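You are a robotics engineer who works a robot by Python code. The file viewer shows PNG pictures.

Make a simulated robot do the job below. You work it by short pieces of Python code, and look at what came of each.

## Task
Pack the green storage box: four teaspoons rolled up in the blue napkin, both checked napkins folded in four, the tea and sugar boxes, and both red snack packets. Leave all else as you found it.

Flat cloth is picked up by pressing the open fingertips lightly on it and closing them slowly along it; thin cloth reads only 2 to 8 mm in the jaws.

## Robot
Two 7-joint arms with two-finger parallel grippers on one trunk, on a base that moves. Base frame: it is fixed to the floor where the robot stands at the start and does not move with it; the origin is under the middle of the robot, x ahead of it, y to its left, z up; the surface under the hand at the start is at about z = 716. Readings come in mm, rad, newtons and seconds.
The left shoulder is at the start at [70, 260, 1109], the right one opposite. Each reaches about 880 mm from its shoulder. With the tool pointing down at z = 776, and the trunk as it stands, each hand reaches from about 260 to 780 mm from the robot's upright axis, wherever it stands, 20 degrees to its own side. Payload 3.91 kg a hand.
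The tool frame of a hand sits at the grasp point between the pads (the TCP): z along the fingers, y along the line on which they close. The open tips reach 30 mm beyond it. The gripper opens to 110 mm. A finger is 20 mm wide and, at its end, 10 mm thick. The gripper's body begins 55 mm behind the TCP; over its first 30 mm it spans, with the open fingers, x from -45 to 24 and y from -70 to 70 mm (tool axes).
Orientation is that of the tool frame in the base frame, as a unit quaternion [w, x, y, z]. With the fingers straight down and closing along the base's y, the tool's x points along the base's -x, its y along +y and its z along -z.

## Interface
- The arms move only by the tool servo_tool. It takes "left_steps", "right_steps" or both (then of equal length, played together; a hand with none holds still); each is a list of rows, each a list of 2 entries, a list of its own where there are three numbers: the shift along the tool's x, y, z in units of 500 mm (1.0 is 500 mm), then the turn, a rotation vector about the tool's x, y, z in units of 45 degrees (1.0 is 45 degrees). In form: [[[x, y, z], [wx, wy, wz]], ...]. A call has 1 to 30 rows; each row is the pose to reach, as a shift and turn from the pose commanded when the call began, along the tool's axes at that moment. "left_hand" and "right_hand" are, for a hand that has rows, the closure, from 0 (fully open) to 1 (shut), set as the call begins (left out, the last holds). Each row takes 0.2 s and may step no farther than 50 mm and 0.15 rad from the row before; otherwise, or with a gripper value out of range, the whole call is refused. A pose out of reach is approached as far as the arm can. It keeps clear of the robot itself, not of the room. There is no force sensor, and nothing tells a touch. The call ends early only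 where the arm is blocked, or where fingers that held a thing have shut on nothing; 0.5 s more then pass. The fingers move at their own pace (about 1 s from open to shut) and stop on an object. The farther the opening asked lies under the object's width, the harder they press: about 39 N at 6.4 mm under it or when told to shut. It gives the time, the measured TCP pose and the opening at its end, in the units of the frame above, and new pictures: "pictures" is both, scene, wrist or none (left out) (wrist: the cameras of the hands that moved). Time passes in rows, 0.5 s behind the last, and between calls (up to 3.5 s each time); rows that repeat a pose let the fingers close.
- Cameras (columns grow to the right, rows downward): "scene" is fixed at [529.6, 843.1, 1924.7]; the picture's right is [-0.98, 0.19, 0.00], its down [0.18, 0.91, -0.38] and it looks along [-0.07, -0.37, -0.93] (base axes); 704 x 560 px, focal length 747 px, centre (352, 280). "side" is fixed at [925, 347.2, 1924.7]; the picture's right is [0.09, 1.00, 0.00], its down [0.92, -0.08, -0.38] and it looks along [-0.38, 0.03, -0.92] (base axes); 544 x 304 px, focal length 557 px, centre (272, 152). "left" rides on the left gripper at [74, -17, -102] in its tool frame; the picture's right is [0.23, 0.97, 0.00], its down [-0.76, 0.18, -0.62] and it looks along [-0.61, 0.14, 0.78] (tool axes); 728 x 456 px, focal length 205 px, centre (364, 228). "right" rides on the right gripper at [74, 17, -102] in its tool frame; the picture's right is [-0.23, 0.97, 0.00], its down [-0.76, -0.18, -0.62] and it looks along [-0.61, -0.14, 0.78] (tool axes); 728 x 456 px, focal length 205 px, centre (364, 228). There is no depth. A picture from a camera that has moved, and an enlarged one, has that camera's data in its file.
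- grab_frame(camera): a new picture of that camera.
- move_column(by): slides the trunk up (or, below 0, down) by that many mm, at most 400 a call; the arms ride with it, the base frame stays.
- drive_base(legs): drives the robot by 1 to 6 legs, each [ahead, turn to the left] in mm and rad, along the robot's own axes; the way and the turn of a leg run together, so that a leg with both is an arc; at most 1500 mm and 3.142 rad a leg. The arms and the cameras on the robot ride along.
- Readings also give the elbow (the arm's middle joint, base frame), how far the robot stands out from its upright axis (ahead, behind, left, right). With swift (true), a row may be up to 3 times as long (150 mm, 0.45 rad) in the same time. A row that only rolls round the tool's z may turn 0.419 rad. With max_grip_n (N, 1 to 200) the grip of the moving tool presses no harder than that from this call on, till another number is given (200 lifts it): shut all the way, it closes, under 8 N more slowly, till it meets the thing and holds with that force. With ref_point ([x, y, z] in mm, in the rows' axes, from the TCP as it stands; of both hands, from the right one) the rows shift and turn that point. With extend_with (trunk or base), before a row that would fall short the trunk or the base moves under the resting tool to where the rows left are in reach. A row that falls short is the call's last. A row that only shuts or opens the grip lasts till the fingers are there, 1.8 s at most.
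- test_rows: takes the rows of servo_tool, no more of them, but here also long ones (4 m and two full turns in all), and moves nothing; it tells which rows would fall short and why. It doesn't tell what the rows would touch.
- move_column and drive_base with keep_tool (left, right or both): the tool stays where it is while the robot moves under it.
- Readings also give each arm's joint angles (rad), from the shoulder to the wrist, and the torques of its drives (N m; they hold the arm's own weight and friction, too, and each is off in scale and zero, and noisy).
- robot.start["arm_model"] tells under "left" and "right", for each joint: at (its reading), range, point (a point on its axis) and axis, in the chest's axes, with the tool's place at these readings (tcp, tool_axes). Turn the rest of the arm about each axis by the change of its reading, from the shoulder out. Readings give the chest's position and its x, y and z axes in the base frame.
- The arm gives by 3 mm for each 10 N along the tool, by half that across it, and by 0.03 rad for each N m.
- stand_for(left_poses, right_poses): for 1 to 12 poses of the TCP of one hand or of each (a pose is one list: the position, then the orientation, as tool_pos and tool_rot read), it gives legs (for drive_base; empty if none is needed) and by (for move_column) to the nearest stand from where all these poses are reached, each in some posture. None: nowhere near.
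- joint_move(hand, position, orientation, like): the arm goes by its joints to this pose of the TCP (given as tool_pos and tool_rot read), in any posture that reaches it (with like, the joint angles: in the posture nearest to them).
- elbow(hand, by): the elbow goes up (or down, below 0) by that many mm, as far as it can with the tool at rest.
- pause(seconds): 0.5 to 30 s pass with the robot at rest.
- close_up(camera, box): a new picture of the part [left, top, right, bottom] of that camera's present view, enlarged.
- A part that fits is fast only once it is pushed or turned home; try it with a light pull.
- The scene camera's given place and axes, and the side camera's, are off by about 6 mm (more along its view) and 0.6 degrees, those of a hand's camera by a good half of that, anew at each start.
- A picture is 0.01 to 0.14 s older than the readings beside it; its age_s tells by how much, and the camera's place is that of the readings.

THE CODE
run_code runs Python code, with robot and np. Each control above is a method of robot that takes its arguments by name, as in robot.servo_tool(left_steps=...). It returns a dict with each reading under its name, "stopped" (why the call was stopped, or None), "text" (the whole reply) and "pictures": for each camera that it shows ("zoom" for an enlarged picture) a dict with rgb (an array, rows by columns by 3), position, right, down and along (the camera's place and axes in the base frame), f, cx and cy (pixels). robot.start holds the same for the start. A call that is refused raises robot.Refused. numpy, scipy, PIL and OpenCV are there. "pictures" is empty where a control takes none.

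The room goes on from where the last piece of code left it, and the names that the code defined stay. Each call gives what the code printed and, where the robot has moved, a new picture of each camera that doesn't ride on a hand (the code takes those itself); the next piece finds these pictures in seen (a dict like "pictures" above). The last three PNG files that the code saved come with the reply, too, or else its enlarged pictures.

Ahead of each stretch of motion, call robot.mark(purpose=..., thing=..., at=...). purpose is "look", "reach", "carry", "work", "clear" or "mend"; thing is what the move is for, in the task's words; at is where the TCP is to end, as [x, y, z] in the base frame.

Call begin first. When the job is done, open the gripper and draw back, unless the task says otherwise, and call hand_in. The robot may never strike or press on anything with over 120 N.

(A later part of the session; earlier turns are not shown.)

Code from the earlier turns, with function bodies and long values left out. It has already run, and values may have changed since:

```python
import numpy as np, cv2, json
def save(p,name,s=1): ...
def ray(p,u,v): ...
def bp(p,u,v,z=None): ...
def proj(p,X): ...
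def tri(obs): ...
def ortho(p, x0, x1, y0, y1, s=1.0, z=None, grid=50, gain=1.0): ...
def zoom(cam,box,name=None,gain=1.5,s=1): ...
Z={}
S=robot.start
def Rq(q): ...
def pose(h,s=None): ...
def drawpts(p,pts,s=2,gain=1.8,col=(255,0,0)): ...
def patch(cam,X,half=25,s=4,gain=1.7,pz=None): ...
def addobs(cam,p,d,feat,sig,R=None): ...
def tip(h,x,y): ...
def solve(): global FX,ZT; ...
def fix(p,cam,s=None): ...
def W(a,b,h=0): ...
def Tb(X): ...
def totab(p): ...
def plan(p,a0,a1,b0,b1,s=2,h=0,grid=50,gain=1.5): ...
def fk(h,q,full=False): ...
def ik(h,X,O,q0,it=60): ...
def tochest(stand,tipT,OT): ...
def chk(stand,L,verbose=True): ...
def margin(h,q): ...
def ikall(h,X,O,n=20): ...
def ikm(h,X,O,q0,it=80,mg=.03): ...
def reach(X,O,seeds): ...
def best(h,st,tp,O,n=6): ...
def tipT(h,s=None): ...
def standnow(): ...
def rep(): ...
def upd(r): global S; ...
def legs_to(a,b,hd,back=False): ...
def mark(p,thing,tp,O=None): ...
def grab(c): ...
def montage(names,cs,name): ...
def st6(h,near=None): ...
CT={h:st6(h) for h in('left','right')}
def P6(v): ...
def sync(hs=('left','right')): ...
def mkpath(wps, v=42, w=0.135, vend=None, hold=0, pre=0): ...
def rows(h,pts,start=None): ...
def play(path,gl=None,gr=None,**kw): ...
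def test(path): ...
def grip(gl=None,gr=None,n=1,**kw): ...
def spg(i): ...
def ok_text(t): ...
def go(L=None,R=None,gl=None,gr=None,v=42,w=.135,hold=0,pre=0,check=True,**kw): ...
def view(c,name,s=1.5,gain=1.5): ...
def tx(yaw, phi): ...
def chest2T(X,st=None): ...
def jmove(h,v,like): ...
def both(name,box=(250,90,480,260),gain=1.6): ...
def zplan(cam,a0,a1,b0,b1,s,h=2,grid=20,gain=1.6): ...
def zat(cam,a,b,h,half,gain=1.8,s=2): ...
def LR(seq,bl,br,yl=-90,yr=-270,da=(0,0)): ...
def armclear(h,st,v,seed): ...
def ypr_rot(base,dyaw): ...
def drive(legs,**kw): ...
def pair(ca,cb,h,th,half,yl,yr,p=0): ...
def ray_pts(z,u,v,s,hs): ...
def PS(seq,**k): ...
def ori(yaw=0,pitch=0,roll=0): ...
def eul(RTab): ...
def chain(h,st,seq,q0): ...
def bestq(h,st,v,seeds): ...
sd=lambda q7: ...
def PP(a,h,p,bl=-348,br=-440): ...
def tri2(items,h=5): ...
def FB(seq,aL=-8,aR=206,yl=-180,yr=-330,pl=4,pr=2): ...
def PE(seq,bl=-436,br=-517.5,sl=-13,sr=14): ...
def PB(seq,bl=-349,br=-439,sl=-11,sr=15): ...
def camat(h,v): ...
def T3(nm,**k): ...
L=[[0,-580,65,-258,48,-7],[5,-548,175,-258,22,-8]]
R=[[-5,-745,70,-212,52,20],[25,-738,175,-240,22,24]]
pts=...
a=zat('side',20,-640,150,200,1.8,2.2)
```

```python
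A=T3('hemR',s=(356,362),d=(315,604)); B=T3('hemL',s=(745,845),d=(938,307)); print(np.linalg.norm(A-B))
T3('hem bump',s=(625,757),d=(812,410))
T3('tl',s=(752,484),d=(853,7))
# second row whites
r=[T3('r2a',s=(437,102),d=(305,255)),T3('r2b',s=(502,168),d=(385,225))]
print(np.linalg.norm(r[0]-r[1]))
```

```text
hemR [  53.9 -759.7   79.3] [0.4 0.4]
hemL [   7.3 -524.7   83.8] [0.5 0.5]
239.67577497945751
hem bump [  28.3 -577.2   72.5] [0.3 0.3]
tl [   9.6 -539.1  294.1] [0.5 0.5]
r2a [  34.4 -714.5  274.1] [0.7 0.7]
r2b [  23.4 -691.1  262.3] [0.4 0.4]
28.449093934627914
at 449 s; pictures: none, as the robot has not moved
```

```python
st=(-408,-568,10,1050)
L0=[131.5,-351,304,-238,22,0]; R0=[215,-524,304,-220,15,28]
print('L');chain('left',st,[[131.5,-351,304]+ypr_rot(CT['left'][3:],19.9),[50,-470,285,-215,10,0],[-8,-612,252,-180,4,0],[-8,-440,92,-180,4,0],[-8,-500,75,-180,4,-15],[-8,-567,14,-180,4,-45]],S['left_joint angles'])
for p in (-10,-22):
  print('R',p);chain('right',st,[[215,-524,304]+ypr_rot(CT['right'][3:],19.9),[215,-580,285,-205,0,14],[208,-612,252,-180,p,0],[208,-440,92,-180,p,0],[208,-500,75,-180,p,-15],[208,-567,14,-180,p,-45]],S['right_joint angles'])
```

```text
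L
    [132.0, -351.0, 304.0, -240.0, 23.0, -0.0] [2.41, 0.3, -2.03, 1.8, -1.09, 0.35, -1.28] 0.0 0.38 elb [-147.0, -171.0, 602.0] w [-8.0, -356.0, 563.0]
    [50.0, -470.0, 285.0, -215.0, 10.0, 0.0] [2.38, 0.08, -1.83, 1.8, -1.18, 0.57, -0.6] 0.0 0.29 elb [-120.0, -254.0, 604.0] w [-40.0, -470.0, 559.0]
    [-8.0, -612.0, 252.0, -180.0, 4.0, 0.0] [2.3, -0.25, -1.66, 1.62, -1.24, 0.62, 0.2] 0.0 0.15 elb [-97.0, -374.0, 572.0] w [-72.0, -603.0, 531.0]
    [-8.0, -440.0, 92.0, -180.0, 4.0, 0.0] [1.98, 0.13, -1.89, 2.12, -1.16, 0.14, 0.23] 0.1 0.31 elb [-41.0, -221.0, 475.0] w [-39.0, -438.0, 387.0]
    [-8.0, -500.0, 75.0, -180.0, 4.0, -15.0] [1.85, 0.18, -1.84, 2.11, -1.0, 0.01, 0.18] 0.0 0.4 elb [-31.0, -199.0, 431.0] w [-29.0, -423.0, 362.0]
    [-8.0, -567.0, 14.0, -180.0, 4.0, -45.0] [1.43, 0.37, -1.81, 2.03, -0.56, -0.16, -0.29] 0.1 0.48 elb [-50.0, -130.0, 276.0] w [-11.0, -355.0, 222.0]
R -10
    [215.0, -524.0, 304.0, -219.0, 12.0, 30.0] [1.98, 0.4, -1.5, 1.46, -1.26, 0.3, 0.44] 0.0 0.21 elb [52.0, -871.0, 481.0] w [139.0, -666.0, 551.0]
    [215.0, -580.0, 285.0, -205.0, 0.0, 14.0] [2.12, 0.24, -1.84, 1.16, -1.44, 0.65, -0.0] 0.1 0.03 elb [36.0, -815.0, 523.0] w [172.0, -629.0, 563.0]
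    [208.0, -612.0, 252.0, -180.0, -10.0, 0.0] [2.17, -0.05, -2.44, 0.93, -1.43, 1.14, -0.69] 0.2 0.04 elb [19.0, -718.0, 527.0] w [198.0, -567.0, 510.0]
    [208.0, -440.0, 92.0, -180.0, -10.0, 0.0] [1.84, -0.37, -2.54, 0.65, -0.99, 1.12, -0.2] 12.4 0.03 elb [15.0, -602.0, 402.0] w [173.0, -436.0, 353.0]
    [208.0, -500.0, 75.0, -180.0, -10.0, -15.0] [1.82, -0.37, -2.54, 0.73, -1.28, 0.98, -0.43] 31.8 0.03 elb [16.0, -602.0, 397.0] w [165.0, -433.0, 331.0]
    [208.0, -567.0, 14.0, -180.0, -10.0, -45.0] [1.73, -0.37, -2.54, 0.95, -1.44, 0.61, -0.39] 91.5 0.03 elb [20.0, -601.0, 364.0] w [126.0, -431.0, 242.0]
R -22
    [215.0, -524.0, 304.0, -219.0, 12.0, 30.0] [1.98, 0.4, -1.5, 1.46, -1.26, 0.3, 0.44] 0.0 0.21 elb [52.0, -871.0, 481.0] w [139.0, -666.0, 551.0]
    [215.0, -580.0, 285.0, -205.0, 0.0, 14.0] [2.12, 0.24, -1.84, 1.16, -1.44, 0.65, -0.0] 0.1 0.03 elb [36.0, -815.0, 523.0] w [172.0, -629.0, 563.0]
    [208.0, -612.0, 252.0, -180.0, -22.0, 0.0] [2.22, -0.02, -2.54, 1.09, -1.03, 1.36, -0.35] 48.2 0.03 elb [14.0, -733.0, 542.0] w [192.0, -588.0, 496.0]
    [208.0, -440.0, 92.0, -180.0, -22.0, 0.0] [1.79, -0.37, -2.54, 0.57, -1.09, 1.27, -0.31] 47.0 0.03 elb [18.0, -601.0, 385.0] w [182.0, -440.0, 343.0]
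    [208.0, -500.0, 75.0, -180.0, -22.0, -15.0] [1.78, -0.37, -2.54, 0.65, -1.41, 1.09, -0.6] 67.3 0.03 elb [18.0, -601.0, 382.0] w [173.0, -436.0, 323.0]
    [208.0, -567.0, 14.0, -180.0, -22.0, -45.0] [1.73, -0.37, -2.54, 0.96, -1.44, 0.7, -0.51] 118.5 0.03 elb [20.0, -601.0, 365.0] w [124.0, -431.0, 243.0]
at 449 s; pictures: none, as the robot has not moved
```

```python
def chain_eval(h,st,seq,q0,n=4):
    q=np.array(q0); prev=None; E=[];M=[];Q=[]
    for v in seq:
        v=np.array(v,float)
        for t in (np.linspace(0,1,n+1)[1:] if prev is not None else [1]):
            x=v if prev is None else prev*(1-t)+v*t
            X,Oc=tochest(st,x[:3],ori(*x[3:])); q,e=ik(h,X,Oc,q,50)
        prev=v; E.append(round(float(e),1)); M.append(round(float(margin(h,q).min()),2)); Q.append(q)
    return E,M,Q
def ride(h,st):
    s0=standnow(); d=np.radians(st[2]-s0[2]); v=CT[h]
    x=np.array(v[:2])-s0[:2]; x=np.array([[np.cos(d),-np.sin(d)],[np.sin(d),np.cos(d)]])@x+st[:2]
    return [*x,v[2]+st[3]-s0[3]]+ypr_rot(v[3:],np.degrees(d))
import time; t0=time.time()
for st in [(-408,-568,10,1050),(-380,-568,10,1050),(-380,-540,5,1050),(-380,-560,0,1050),(-360,-560,10,1050),(-360,-600,20,1050)]:
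    st=np.array(st,float)
    sq=[(-612,252,0),(-440,92,0),(-500,75,20),(-567,14,45)]
    E,M,Q=chain_eval('left',st,[ride('left',st),[50,-480,285,-215,10,0]]+[[-8,b,h,-180,4,r] for b,h,r in sq],S['left_joint angles']); print(st,'L',E,M)
    for p in (0,-10,-20):
        E,M,Q=chain_eval('right',st,[ride('right',st),[215,-580,285,-205,0,14]]+[[208,b,h,-180,p,r] for b,h,r in sq],S['right_joint angles']); print('    R',p,E,M,Q[3].round(2))
print(time.time()-t0)
```

```text
[-408. -568.   10. 1050.] L [0.0, 0.0, 0.0, 0.1, 0.0, 140.4] [0.38, 0.29, 0.15, 0.3, 0.07, 0.03]
    R 0 [0.0, 0.1, 0.0, 0.1, 0.0, 0.0] [0.21, 0.03, 0.03, 0.06, 0.38, 0.79] [ 1.82 -0.34 -2.25  0.67 -1.25  0.73 -0.34]
    R -10 [0.0, 0.1, 0.2, 12.4, 0.1, 0.0] [0.21, 0.03, 0.04, 0.03, 0.47, 0.75] [ 1.84 -0.37 -2.54  0.65 -0.99  1.12 -0.2 ]
    R -20 [0.0, 0.1, 40.6, 40.9, 0.1, 0.1] [0.21, 0.03, 0.03, 0.03, 0.39, 0.72] [ 1.79 -0.37 -2.54  0.58 -1.08  1.25 -0.3 ]
[-380. -568.   10. 1050.] L [0.0, 0.0, 0.0, 0.1, 0.0, 140.4] [0.38, 0.3, 0.17, 0.29, 0.06, 0.03]
    R 0 [0.0, 0.0, 0.0, 0.0, 0.0, 0.0] [0.21, 0.03, 0.03, 0.15, 0.45, 0.79] [ 1.85 -0.25 -2.09  0.92 -1.25  0.57 -0.21]
    R -10 [0.0, 0.0, 0.1, 0.3, 0.0, 0.0] [0.21, 0.03, 0.03, 0.03, 0.45, 0.78] [ 1.86 -0.37 -2.46  0.71 -1.07  1.07 -0.21]
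    R -20 [0.0, 0.0, 13.3, 21.7, 0.1, 0.0] [0.21, 0.03, 0.03, 0.03, 0.48, 0.75] [ 1.82 -0.37 -2.54  0.65 -1.03  1.27 -0.23]
[-380. -540.    5. 1050.] L [0.0, 0.0, 0.0, 0.1, 0.0, 135.8] [0.38, 0.29, 0.17, 0.25, 0.07, 0.03]
    R 0 [0.0, 0.0, 0.0, 0.0, 0.0, 0.0] [0.21, 0.03, 0.03, 0.08, 0.43, 0.82] [ 1.85 -0.32 -2.1   0.86 -1.26  0.6  -0.29]
    R -10 [0.0, 0.0, 0.1, 7.5, 0.0, 0.0] [0.21, 0.03, 0.03, 0.03, 0.31, 0.38] [ 1.94 -0.37 -2.54  0.89 -0.73  1.08  0.03]
    R -20 [0.0, 0.0, 27.8, 27.8, 0.1, 0.1] [0.21, 0.03, 0.03, 0.03, 0.33, 0.6] [ 1.87 -0.37 -2.54  0.76 -0.84  1.25 -0.1 ]
[-380. -560.    0. 1050.] L [0.0, 0.0, 0.0, 0.1, 0.0, 99.9] [0.38, 0.28, 0.29, 0.12, 0.19, 0.03]
    R 0 [0.0, 0.0, 0.0, 53.7, 0.0, 0.0] [0.21, 0.03, 0.03, 0.03, 0.4, 0.68] [ 1.78 -0.37 -1.94  0.77 -1.44  0.53 -0.44]
    R -10 [0.0, 0.0, 0.3, 52.0, 0.0, 0.0] [0.21, 0.03, 0.03, 0.03, 0.15, 0.23] [ 1.99 -0.37 -2.54  1.01 -0.44  1.01  0.24]
    R -20 [0.0, 0.0, 42.6, 62.7, 0.1, 0.0] [0.21, 0.03, 0.03, 0.03, 0.19, 0.44] [ 1.92 -0.37 -2.54  0.89 -0.45  1.2   0.21]
[-360. -560.   10. 1050.] L [0.0, 0.0, 0.0, 0.1, 0.0, 146.1] [0.38, 0.31, 0.16, 0.23, 0.03, 0.03]
    R 0 [0.0, 0.0, 0.0, 0.2, 0.0, 0.0] [0.21, 0.03, 0.03, 0.22, 0.47, 0.77] [ 1.87 -0.18 -2.02  1.1  -1.25  0.49 -0.11]
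    R -10 [0.0, 0.0, 0.0, 0.0, 0.0, 0.0] [0.21, 0.03, 0.03, 0.11, 0.39, 0.78] [ 1.85 -0.29 -2.22  0.83 -1.24  0.85 -0.28]
    R -20 [0.0, 0.0, 0.1, 6.3, 0.1, 0.0] [0.21, 0.03, 0.04, 0.03, 0.33, 0.68] [ 1.84 -0.37 -2.54  0.69 -1.04  1.28 -0.24]
[-360. -600.   20. 1050.] L [0.0, 0.0, 0.0, 0.1, 5.7, 162.4] [0.38, 0.34, 0.11, 0.35, 0.03, 0.03]
    R 0 [0.0, 0.0, 0.0, 0.1, 0.0, 0.0] [0.21, 0.03, 0.03, 0.23, 0.49, 0.63] [ 1.88 -0.02 -2.02  1.24 -1.24  0.44  0.04]
    R -10 [0.0, 0.0, 0.0, 0.0, 0.0, 0.0] [0.21, 0.03, 0.03, 0.24, 0.47, 0.74] [ 1.87 -0.08 -2.13  1.03 -1.23  0.72 -0.11]
    R -20 [0.0, 0.0, 0.0, 0.1, 0.0, 0.0] [0.21, 0.03, 0.03, 0.18, 0.31, 0.73] [ 1.83 -0.2  -2.39  0.77 -1.2   1.13 -0.26]
1.705730676651001
at 449 s; pictures: none, as the robot has not moved
```

```python
res=[]
for a in (-400,-375,-350):
  for b in (-570,-610,-650):
    for hd in (0,8,16):
      st=np.array([a,b,hd,1050.])
      sq=[(-612,252,0),(-440,92,4),(-500,75,16),(-567,14,30)]
      EL,ML,Q=chain_eval('left',st,[ride('left',st),[50,-480,285,-215,10,0]]+[[-8,bb,h,-180,4,r] for bb,h,r in sq],S['left_joint angles'])
      ER,MR,Q=chain_eval('right',st,[ride('right',st),[215,-580,285,-205,0,14]]+[[208,bb,h,-180,-8,r] for bb,h,r in sq],S['right_joint angles'])
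      print(st[:3],'L',EL[2:],ML[2:],'R',ER[2:],MR[2:])
```

```text
[-400. -570.    0.] L [0.0, 0.1, 0.0, 30.3] [0.27, 0.2, 0.2, 0.03] R [7.1, 47.5, 0.0, 0.0] [0.03, 0.03, 0.11, 0.17]
[-400. -570.    8.] L [0.0, 0.1, 0.0, 66.8] [0.2, 0.28, 0.16, 0.03] R [0.1, 0.2, 0.0, 0.0] [0.03, 0.03, 0.39, 0.45]
[-400. -570.   16.] L [0.0, 0.1, 0.0, 102.5] [0.06, 0.28, 0.03, 0.03] R [0.0, 0.0, 0.0, 0.0] [0.03, 0.27, 0.4, 0.65]
[-400. -610.    0.] L [0.0, 0.1, 0.0, 5.0] [0.3, 0.14, 0.22, 0.03] R [15.4, 74.5, 0.2, 0.0] [0.03, 0.03, 0.04, 0.13]
[-400. -610.    8.] L [0.0, 0.1, 0.0, 41.0] [0.27, 0.29, 0.2, 0.03] R [0.1, 21.6, 0.0, 0.0] [0.07, 0.03, 0.25, 0.31]
[-400. -610.   16.] L [0.0, 0.1, 0.0, 76.1] [0.17, 0.29, 0.13, 0.03] R [0.0, 0.1, 0.0, 0.0] [0.03, 0.13, 0.31, 0.56]
[-400. -650.    0.] L [0.0, 0.1, 0.0, 0.0] [0.33, 0.1, 0.23, 0.08] R [21.5, 102.9, 17.2, 0.0] [0.03, 0.03, 0.03, 0.1]
[-400. -650.    8.] L [0.0, 0.1, 0.0, 15.6] [0.29, 0.25, 0.21, 0.03] R [3.3, 47.1, 0.0, 0.0] [0.03, 0.03, 0.15, 0.24]
[-400. -650.   16.] L [0.0, 0.1, 0.0, 50.2] [0.25, 0.3, 0.19, 0.03] R [0.1, 4.8, 0.0, 0.0] [0.03, 0.03, 0.47, 0.59]
[-375. -570.    0.] L [0.0, 0.1, 0.0, 32.8] [0.31, 0.12, 0.24, 0.03] R [0.1, 52.9, 0.0, 0.0] [0.07, 0.03, 0.25, 0.48]
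[-375. -570.    8.] L [0.0, 0.1, 0.0, 68.1] [0.21, 0.26, 0.15, 0.03] R [0.0, 0.1, 0.0, 0.0] [0.03, 0.07, 0.33, 0.56]
[-375. -570.   16.] L [0.0, 0.1, 0.0, 102.6] [0.08, 0.3, 0.03, 0.03] R [0.0, 0.2, 0.0, 0.0] [0.03, 0.28, 0.43, 0.67]
[-375. -610.    0.] L [0.0, 0.1, 0.0, 8.0] [0.35, 0.05, 0.25, 0.03] R [0.1, 68.7, 0.0, 0.0] [0.03, 0.03, 0.06, 0.08]
[-375. -610.    8.] L [0.0, 0.1, 0.0, 42.4] [0.31, 0.2, 0.23, 0.03] R [0.1, 12.9, 0.0, 0.0] [0.03, 0.03, 0.29, 0.32]
[-375. -610.   16.] L [0.0, 0.1, 0.0, 76.2] [0.19, 0.31, 0.13, 0.03] R [0.0, 0.0, 0.0, 0.0] [0.03, 0.21, 0.39, 0.64]
[-375. -650.    0.] L [0.0, 0.4, 0.0, 0.2] [0.37, 0.03, 0.15, 0.03] R [6.5, 97.9, 9.8, 0.0] [0.03, 0.03, 0.03, 0.05]
[-375. -650.    8.] L [0.0, 0.1, 0.0, 17.3] [0.33, 0.15, 0.23, 0.03] R [0.2, 40.2, 0.0, 0.0] [0.05, 0.03, 0.12, 0.13]
[-375. -650.   16.] L [0.0, 0.1, 0.0, 50.4] [0.29, 0.3, 0.22, 0.03] R [0.0, 0.1, 0.0, 0.0] [0.03, 0.03, 0.31, 0.56]
[-350. -570.    0.] L [0.0, 0.1, 0.0, 36.6] [0.33, 0.03, 0.24, 0.03] R [0.1, 40.2, 0.0, 0.0] [0.03, 0.03, 0.29, 0.47]
[-350. -570.    8.] L [0.0, 0.1, 0.0, 70.6] [0.21, 0.17, 0.13, 0.03] R [0.0, 0.0, 0.0, 0.0] [0.03, 0.15, 0.39, 0.62]
[-350. -570.   16.] L [0.0, 0.1, 0.0, 103.7] [0.1, 0.31, 0.03, 0.03] R [0.0, 0.1, 0.0, 0.0] [0.03, 0.28, 0.43, 0.67]
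[-350. -610.    0.] L [0.0, 9.4, 0.0, 12.3] [0.4, 0.03, 0.06, 0.03] R [0.1, 67.8, 0.0, 0.0] [0.05, 0.03, 0.18, 0.48]
[-350. -610.    8.] L [0.0, 0.1, 0.0, 45.2] [0.32, 0.11, 0.22, 0.03] R [0.0, 4.0, 0.0, 0.0] [0.03, 0.03, 0.38, 0.38]
[-350. -610.   16.] L [0.0, 0.1, 0.0, 77.5] [0.2, 0.25, 0.12, 0.03] R [0.0, 0.2, 0.0, 0.0] [0.03, 0.27, 0.42, 0.67]
[-350. -650.    0.] L [0.0, 20.7, 0.0, 0.2] [0.3, 0.03, 0.1, 0.03] R [0.2, 93.5, 0.2, 0.0] [0.03, 0.03, 0.06, 0.44]
[-350. -650.    8.] L [0.0, 0.1, 0.0, 20.4] [0.38, 0.06, 0.23, 0.03] R [0.1, 48.4, 0.0, 0.0] [0.03, 0.03, 0.28, 0.4]
[-350. -650.   16.] L [0.0, 0.1, 0.0, 51.8] [0.3, 0.2, 0.21, 0.03] R [0.0, 0.0, 0.0, 0.0] [0.03, 0.11, 0.37, 0.62]
at 449 s; pictures: none, as the robot has not moved
```

```python
for st in [(-385,-590,12),(-375,-600,12),(-375,-620,14),(-365,-610,13),(-365,-630,15)]:
    st=np.array([*st,1050.])
    for rl in (6,14):
      sq=[(-612,252,0),(-440,92,4),(-500,75,rl*.6),(-567,12,rl)]
      EL,ML,Q=chain_eval('left',st,[ride('left',st),[50,-480,285,-215,10,0]]+[[-8,bb,h,-180,6,r] for bb,h,r in sq],S['left_joint angles'])
      print(st[:3],rl,'L',EL[2:],ML[2:],Q[-1].round(2))
    sq=[(-612,252,4),(-440,92,8),(-500,75,12),(-567,12,20)]
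    for p in (-8,-15):
      ER,MR,Q=chain_eval('right',st,[ride('right',st),[215,-580,285,-205,0,14]]+[[208,bb,h,-180,p,r] for bb,h,r in sq],S['right_joint angles'])
      print('     R',p,ER[2:],MR[2:])
```

```text
[-385. -590.   12.] 6 L [0.0, 0.1, 0.0, 0.0] [0.19, 0.3, 0.31, 0.08] [ 1.86 -0.33 -1.97  1.87 -1.16  0.06  0.39]
[-385. -590.   12.] 14 L [0.0, 0.1, 0.0, 7.2] [0.19, 0.3, 0.25, 0.03] [ 1.74 -0.37 -1.87  1.76 -1.44  0.07  0.34]
     R -8 [0.0, 0.0, 0.0, 0.0] [0.03, 0.21, 0.32, 0.48]
     R -15 [0.3, 0.1, 0.0, 0.0] [0.03, 0.08, 0.17, 0.32]
[-375. -600.   12.] 6 L [0.0, 0.1, 0.0, 0.0] [0.22, 0.25, 0.32, 0.09] [ 1.86 -0.31 -1.97  1.93 -1.16  0.04  0.43]
[-375. -600.   12.] 14 L [0.0, 0.1, 0.0, 1.9] [0.22, 0.25, 0.27, 0.03] [ 1.75 -0.37 -1.87  1.81 -1.44  0.07  0.38]
     R -8 [0.0, 0.0, 0.0, 0.0] [0.03, 0.2, 0.32, 0.48]
     R -15 [0.2, 0.1, 0.0, 0.0] [0.03, 0.08, 0.21, 0.36]
[-375. -620.   14.] 6 L [0.0, 0.1, 0.0, 0.0] [0.25, 0.26, 0.32, 0.11] [ 1.86 -0.29 -1.98  1.95 -1.15  0.03  0.39]
[-375. -620.   14.] 14 L [0.0, 0.1, 0.0, 0.2] [0.25, 0.26, 0.28, 0.03] [ 1.79 -0.37 -1.92  1.84 -1.37  0.08  0.37]
     R -8 [0.0, 0.0, 0.0, 0.0] [0.03, 0.19, 0.32, 0.48]
     R -15 [0.2, 0.1, 0.0, 0.0] [0.03, 0.08, 0.2, 0.35]
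[-365. -610.   13.] 6 L [0.0, 0.1, 0.0, 0.0] [0.24, 0.22, 0.32, 0.09] [ 1.87 -0.31 -1.97  1.97 -1.15  0.03  0.45]
[-365. -610.   13.] 14 L [0.0, 0.1, 0.0, 0.8] [0.24, 0.22, 0.27, 0.03] [ 1.75 -0.37 -1.87  1.86 -1.44  0.06  0.41]
     R -8 [0.0, 0.0, 0.0, 0.0] [0.03, 0.22, 0.33, 0.49]
     R -15 [0.1, 0.1, 0.0, 0.0] [0.03, 0.12, 0.26, 0.41]
[-365. -630.   15.] 6 L [0.0, 0.1, 0.0, 0.0] [0.26, 0.23, 0.32, 0.12] [ 1.87 -0.29 -1.98  1.99 -1.15  0.02  0.4 ]
[-365. -630.   15.] 14 L [0.0, 0.1, 0.0, 0.1] [0.26, 0.23, 0.29, 0.03] [ 1.81 -0.37 -1.93  1.89 -1.35  0.08  0.4 ]
     R -8 [0.0, 0.0, 0.0, 0.0] [0.03, 0.21, 0.33, 0.49]
     R -15 [0.1, 0.1, 0.0, 0.0] [0.03, 0.12, 0.25, 0.41]
at 449 s; pictures: none, as the robot has not moved
```

```python
mark('carry','green checked napkin',(100,-559,254))
drive([[201,0.41]])
L=[[70,-430,290,-215,12,0],[-8,-559,254,-180,6,0]]
R=[[240,-530,290,-202,2,15],[208,-559,256,-180,-8,4]]
print(CT)
go(L=L,R=R,check='only')
path=mkpath({'left':L,'right':R},42,.135); print(np.linalg.norm(path['left'][:,:3]-path['right'][:,:3],axis=1).round(0))
```

```text
t 451.3 stopped None stand [-377.1 -561.9   13.7 1050.8]
  left tip [ 146.5 -310.1  305.6] ypr [123.8  23.4   1.3] gap 1.8 cmd-meas [0. 0. 0.] q [ 2.41  0.3  -2.03  1.8  -1.09  0.35 -1.28]
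  right tip [ 241.1 -476.1  305.8] ypr [145.6  10.   30.6] gap 1.8 cmd-meas [0. 0. 0.] q [ 1.98  0.4  -1.5   1.46 -1.26  0.3   0.44]
{'left': array([ 146.53878403, -310.06536348,  305.56783301, -236.22442751,
         23.37058821,    1.25292825]), 'right': array([ 241.13086199, -476.05408864,  305.77349108, -214.42470956,
          9.96125178,   30.62467666])}
10 every row is in reach
[190. 190. 192. 196. 201. 206. 209. 212. 215. 216.]
at 452 s; pictures: scene, side
```

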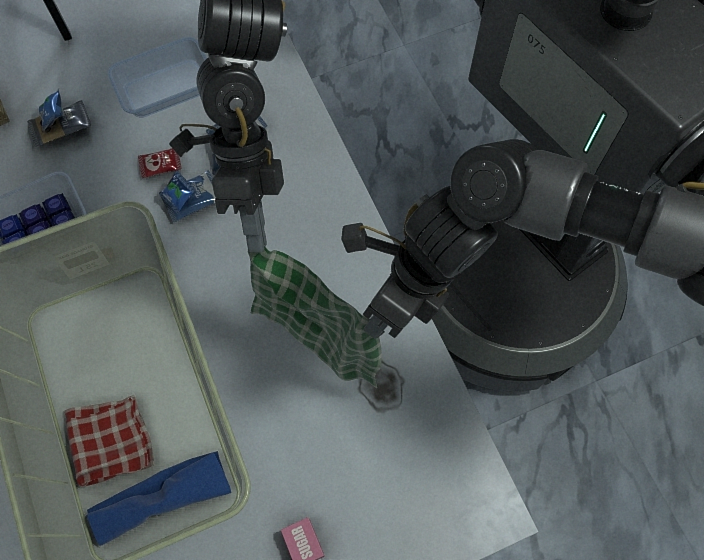

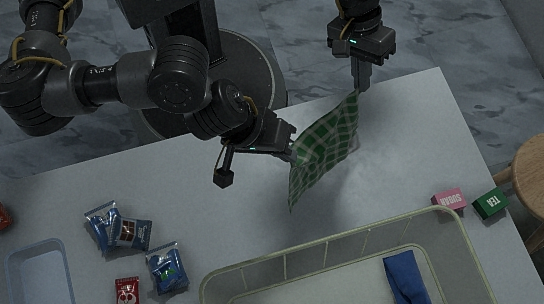

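```python
go(L=L,R=R,v=40); rep()
a=zat('scene',100,-559,130,200,1.8,1.7); zs=Z['scene']; save(a,'s.png')
a=zat('side',100,-559,130,260,1.8,2.2); zd=Z['side']; save(a,'d.png')
view('left','l.png',1.4,1.5)
```

```text
t 456.8 stopped None stand [-376.4 -561.3   13.7 1050.4]
  left tip [  -7.5 -558.6  253.2] ypr [-179.8    6.1   -0.2] gap 1.8 cmd-meas [-0.5 -0.5  0.8] q [ 2.32 -0.16 -1.6   1.84 -1.21  0.56  0.3 ]
  right tip [ 208.4 -559.3  255.3] ypr [-179.9   -8.3    3.8] gap 1.8 cmd-meas [-0.5  0.2  0.7] q [ 2.25  0.15 -2.22  1.32 -1.21  0.93 -0.23]
at 458 s; pictures: scene, side, s.png, d.png, l.png
```

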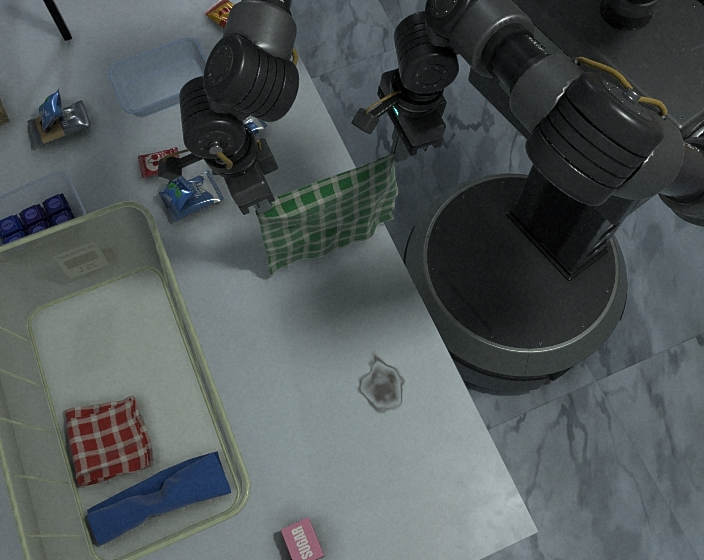

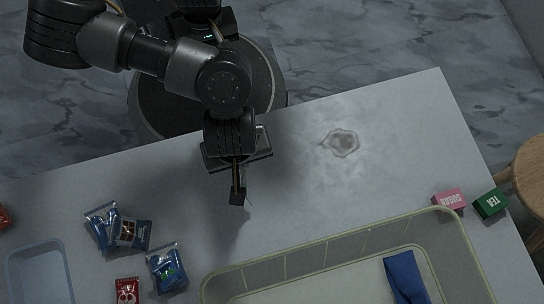

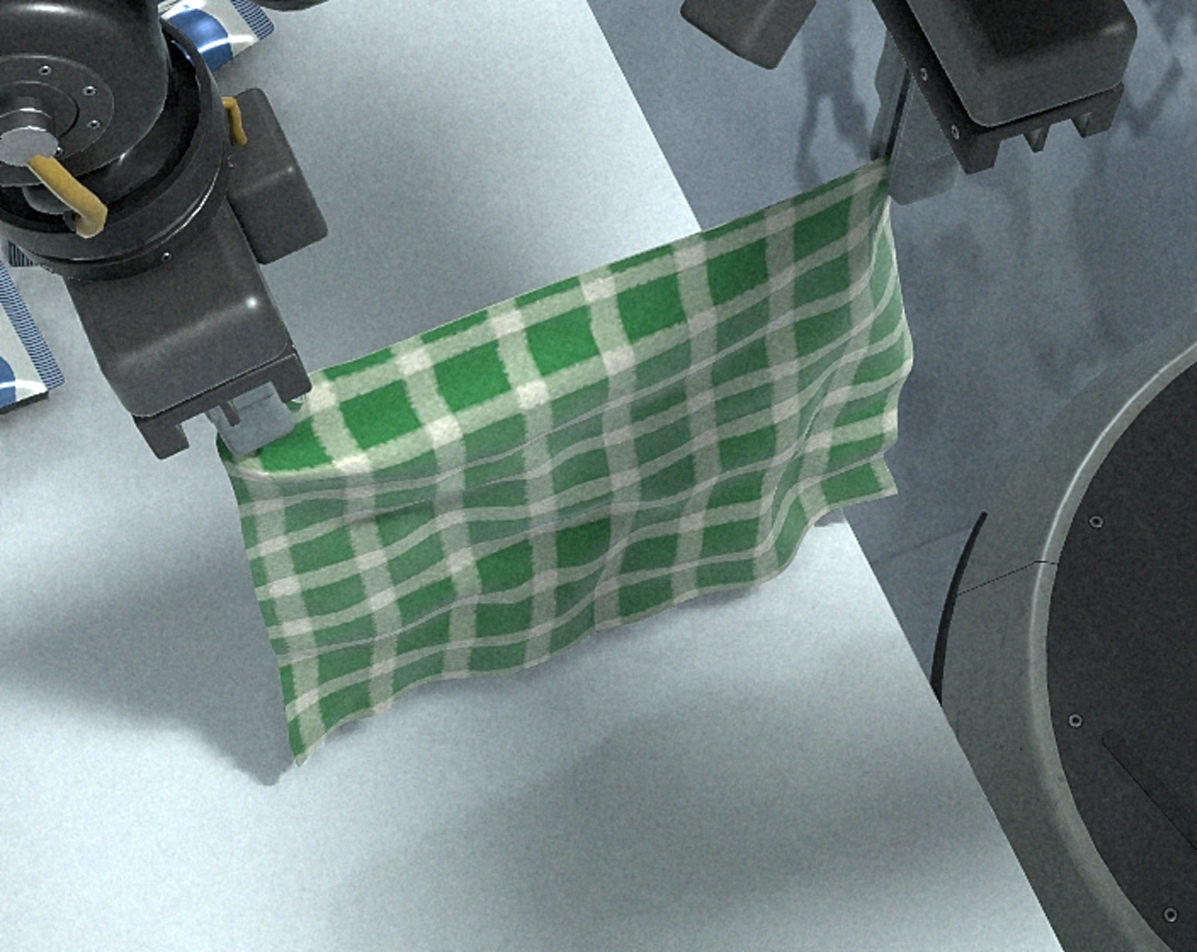

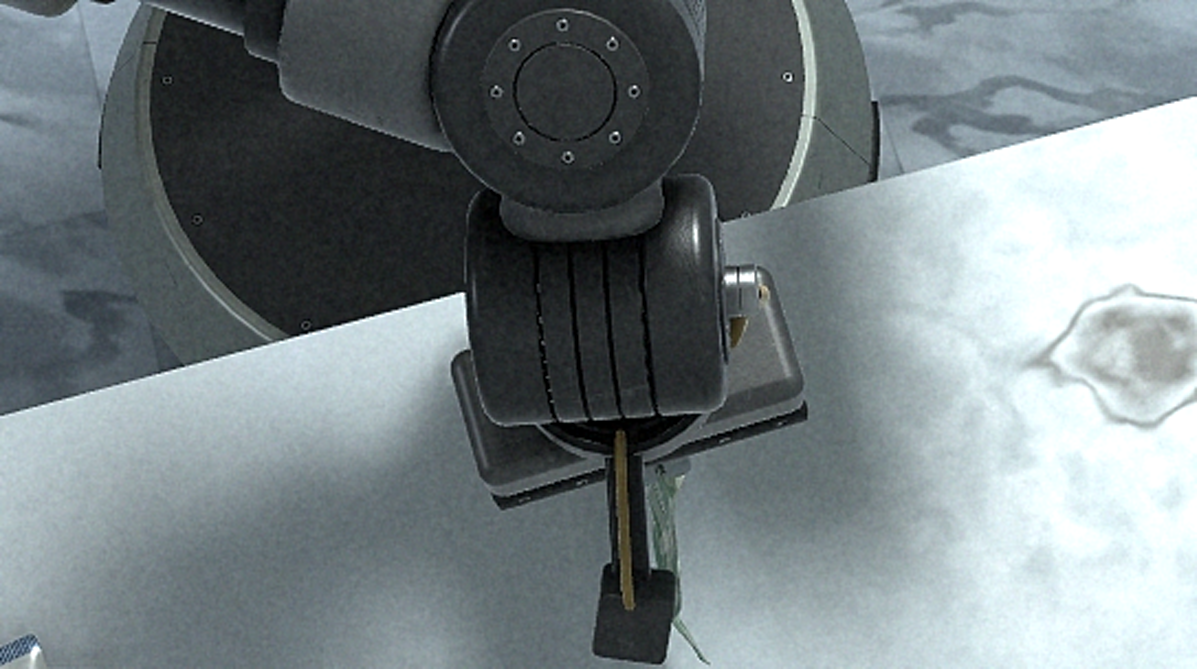

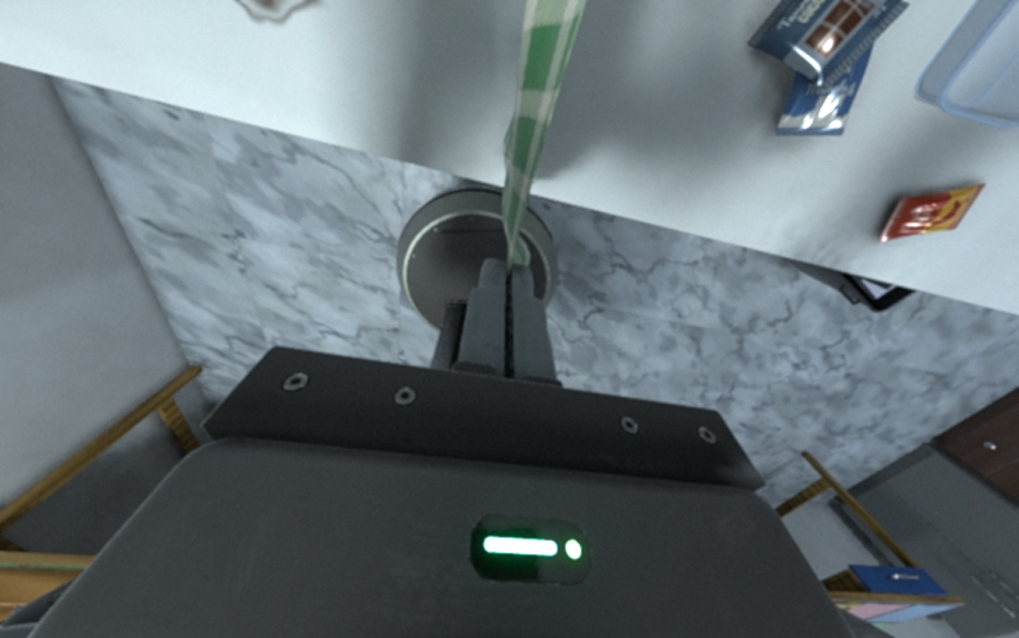

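```python
T3('far hem',s=(297,765),d=(710,663))
for nm,(u,v) in dict(near=(897,493),bump=(765,580),mid=(595,632),m2=(460,672),m3=(385,708)).items():
    print(nm,[Tb(bp(zs,u/1.7,v/1.7,z=715+h)).round(0).tolist() for h in (10,20,30)])
view('right','r.png',1.4,1.5); save(zat('left',60,-559,25,150,1.8,1.6),'l.png'); save(zat('right',150,-559,25,150,1.8,1.6),'r2.png')
```

```text
far hem [ 224.4 -548.7   23.2] [0.9 0.9]
near [[-20.0, -567.0, 10.0], [-17.0, -563.0, 20.0], [-14.0, -558.0, 30.0]]
bump [[40.0, -554.0, 10.0], [42.0, -550.0, 20.0], [44.0, -545.0, 30.0]]
mid [[105.0, -559.0, 10.0], [107.0, -555.0, 20.0], [109.0, -551.0, 30.0]]
m2 [[157.0, -564.0, 10.0], [158.0, -560.0, 20.0], [159.0, -556.0, 30.0]]
m3 [[187.0, -562.0, 10.0], [188.0, -558.0, 20.0], [189.0, -553.0, 30.0]]
at 458 s; pictures: r.png, l.png, r2.png
```

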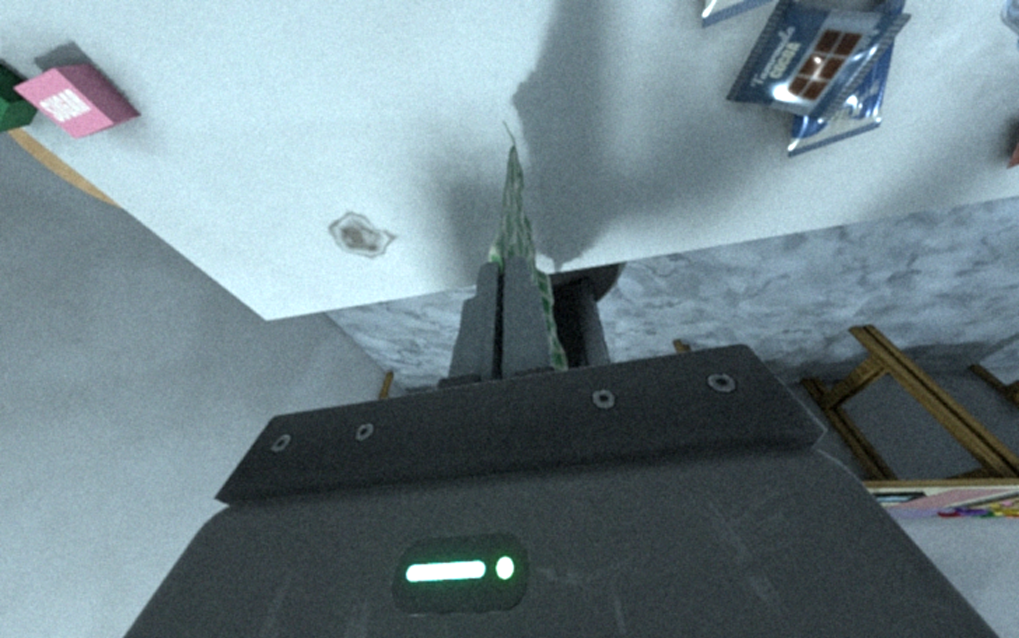

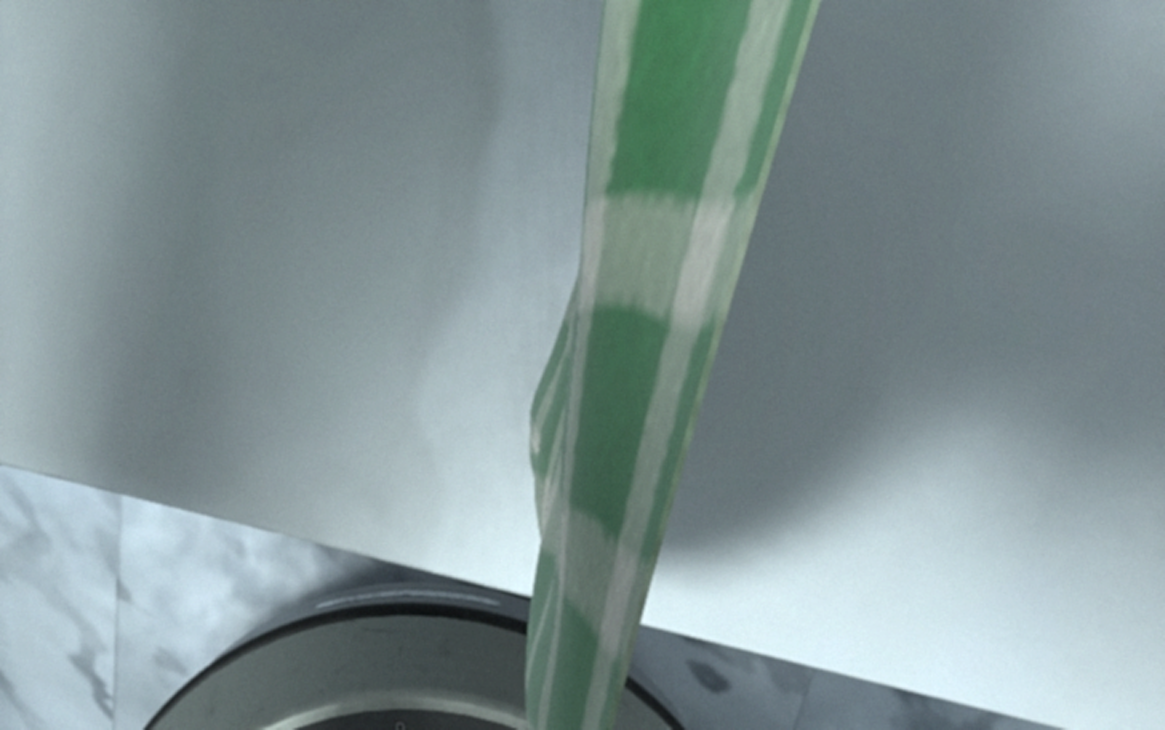

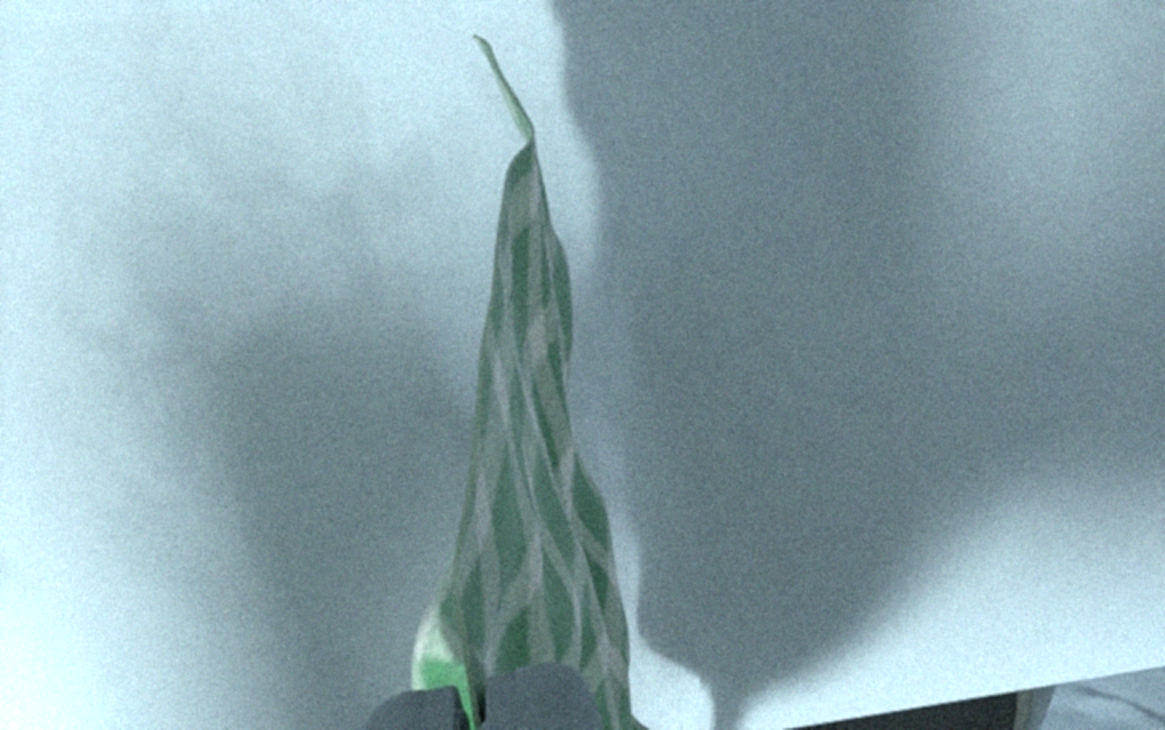

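```python
sq=[(-528,232,0),(-490,204,0),(-445,156,2),(-385,92,4)]
L=[[-9,b,h,-180,6,r] for b,h,r in sq]; R=[[207,b,h+2,-180,-9,r+4] for b,h,r in sq]
mark('work','green checked napkin',(100,-385,92))
go(L=L,R=R,v=34); rep()
a=zat('scene',100,-460,30,170,1.8,1.7); zs=Z['scene']; save(a,'s.png')
a=zat('side',100,-460,30,230,1.8,2.2); zd=Z['side']; save(a,'d.png')
view('right','r.png',1.6,1.5)
```

```text
t 460.8 stopped None stand [-376.7 -561.5   13.7 1050.8]
  left tip [  -8.5 -384.9   91.8] ypr [179.9   6.    3.5] gap 1.8 cmd-meas [-0.5 -0.3  0.2] q [ 2.01  0.13 -1.92  2.25 -1.17  0.09  0.27]
  right tip [ 206.7 -384.3   93.6] ypr [-180.    -9.     7.9] gap 1.8 cmd-meas [ 0.2 -0.8  0.3] q [ 1.86 -0.22 -2.21  0.88 -1.02  0.83 -0.08]
at 461 s; pictures: scene, side, s.png, d.png, r.png
```

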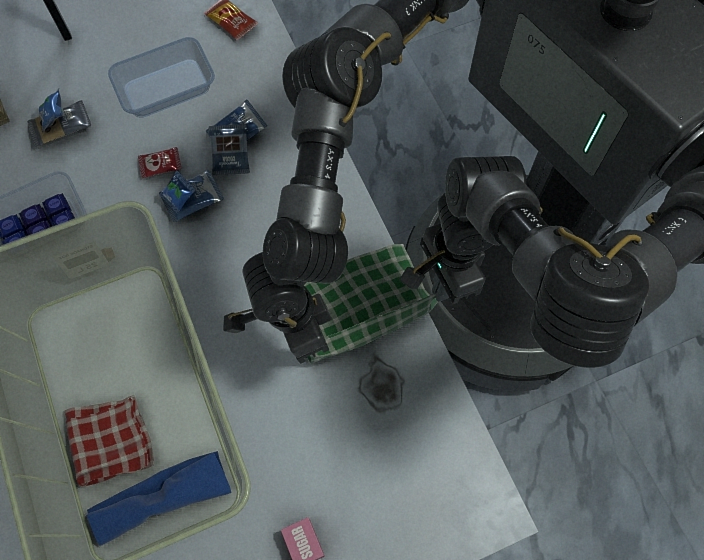

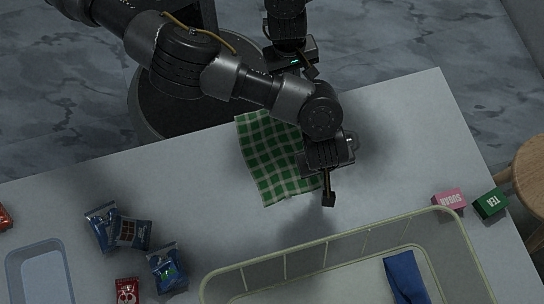

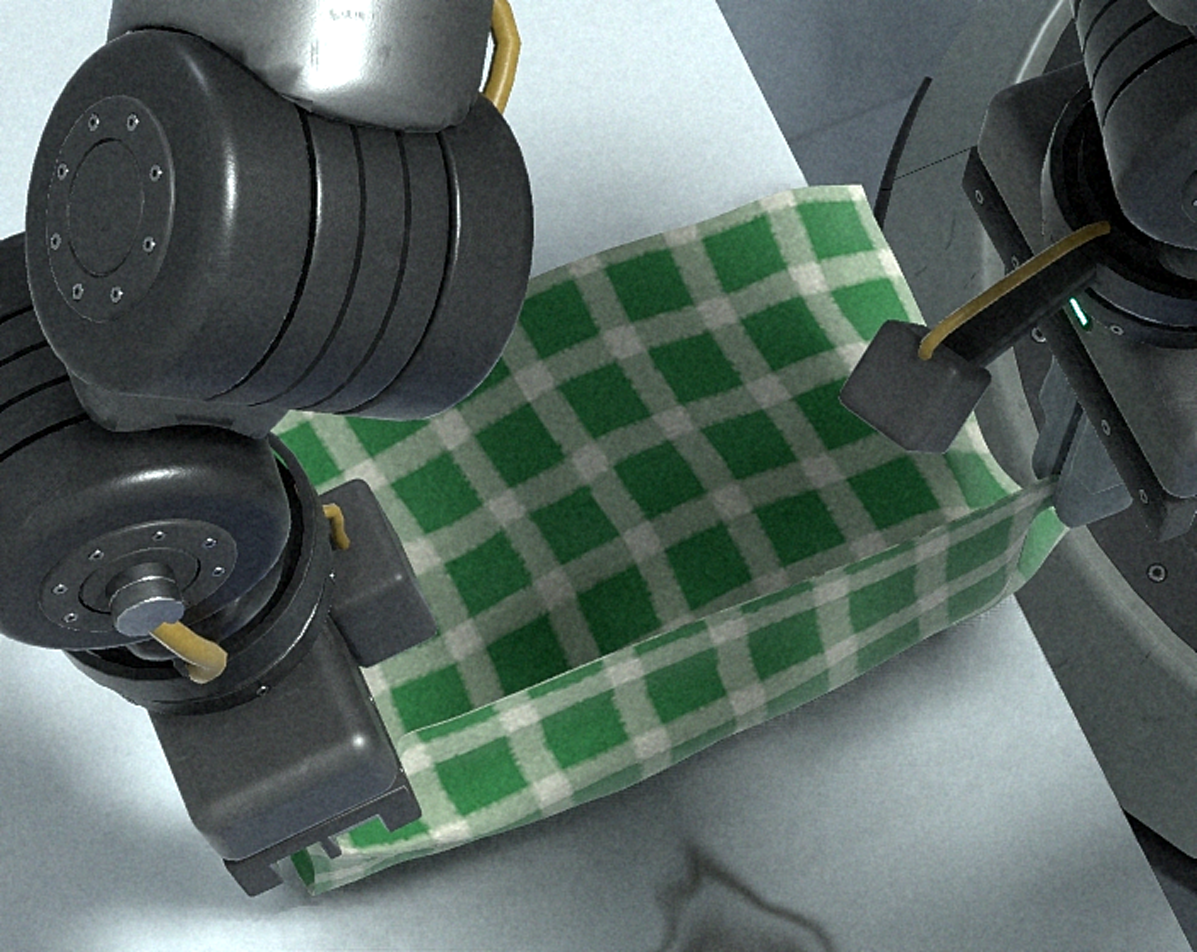

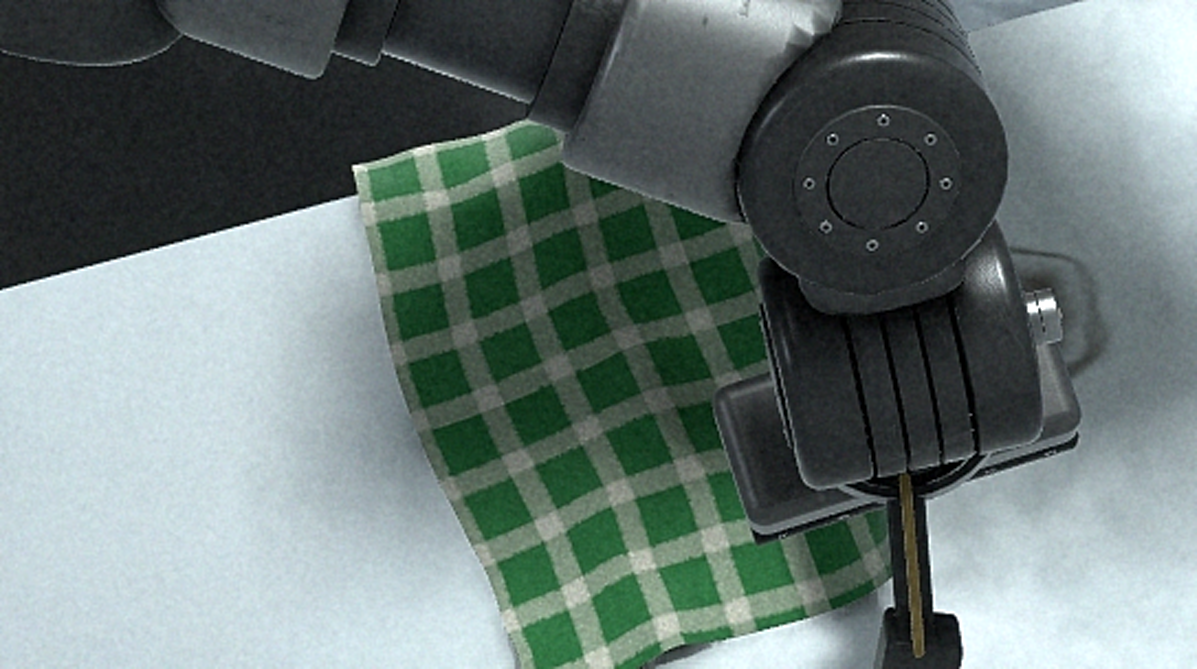

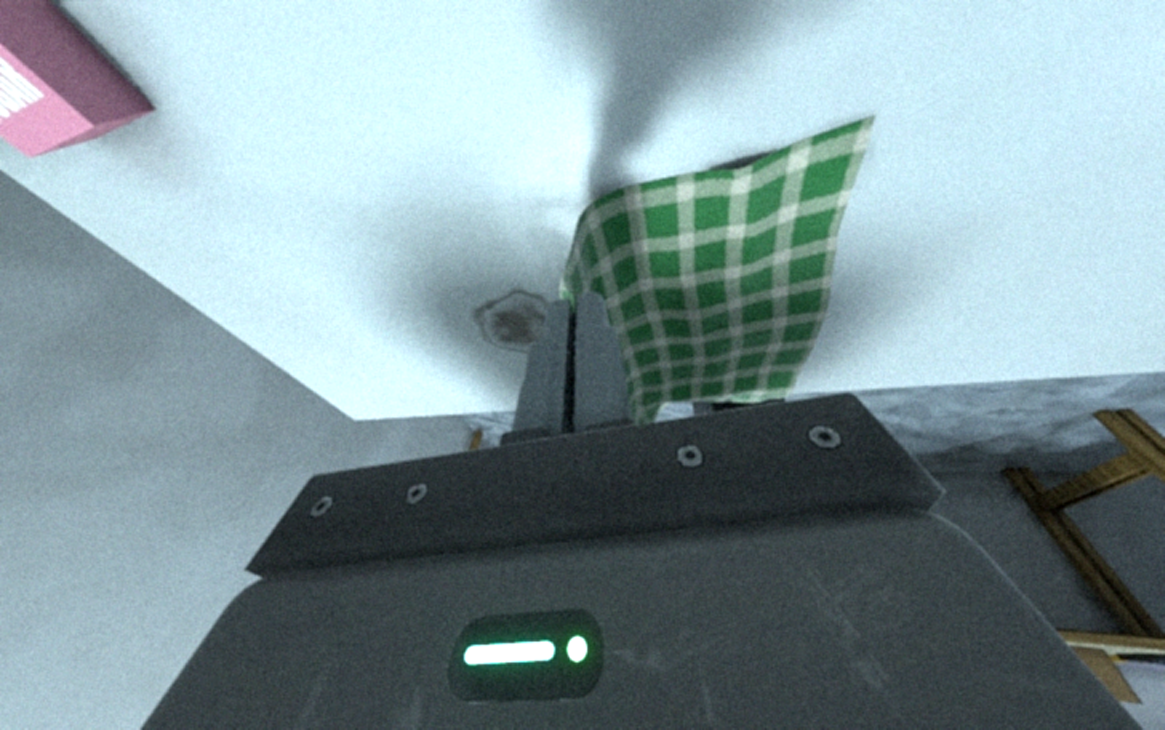

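```python
save(zplan('side',-50,260,-570,-330,3.2,h=2),'d.png')
save(zplan('right',-50,260,-570,-330,3.2,h=2),'r.png')
view('left','l.png',1.6,1.5)
T3('near hem',s=(862,185),d=(352,165))
```

```text
near hem [ -17.2 -529.6   -8.3] [0. 0.]
at 461 s; pictures: d.png, r.png, l.png
```

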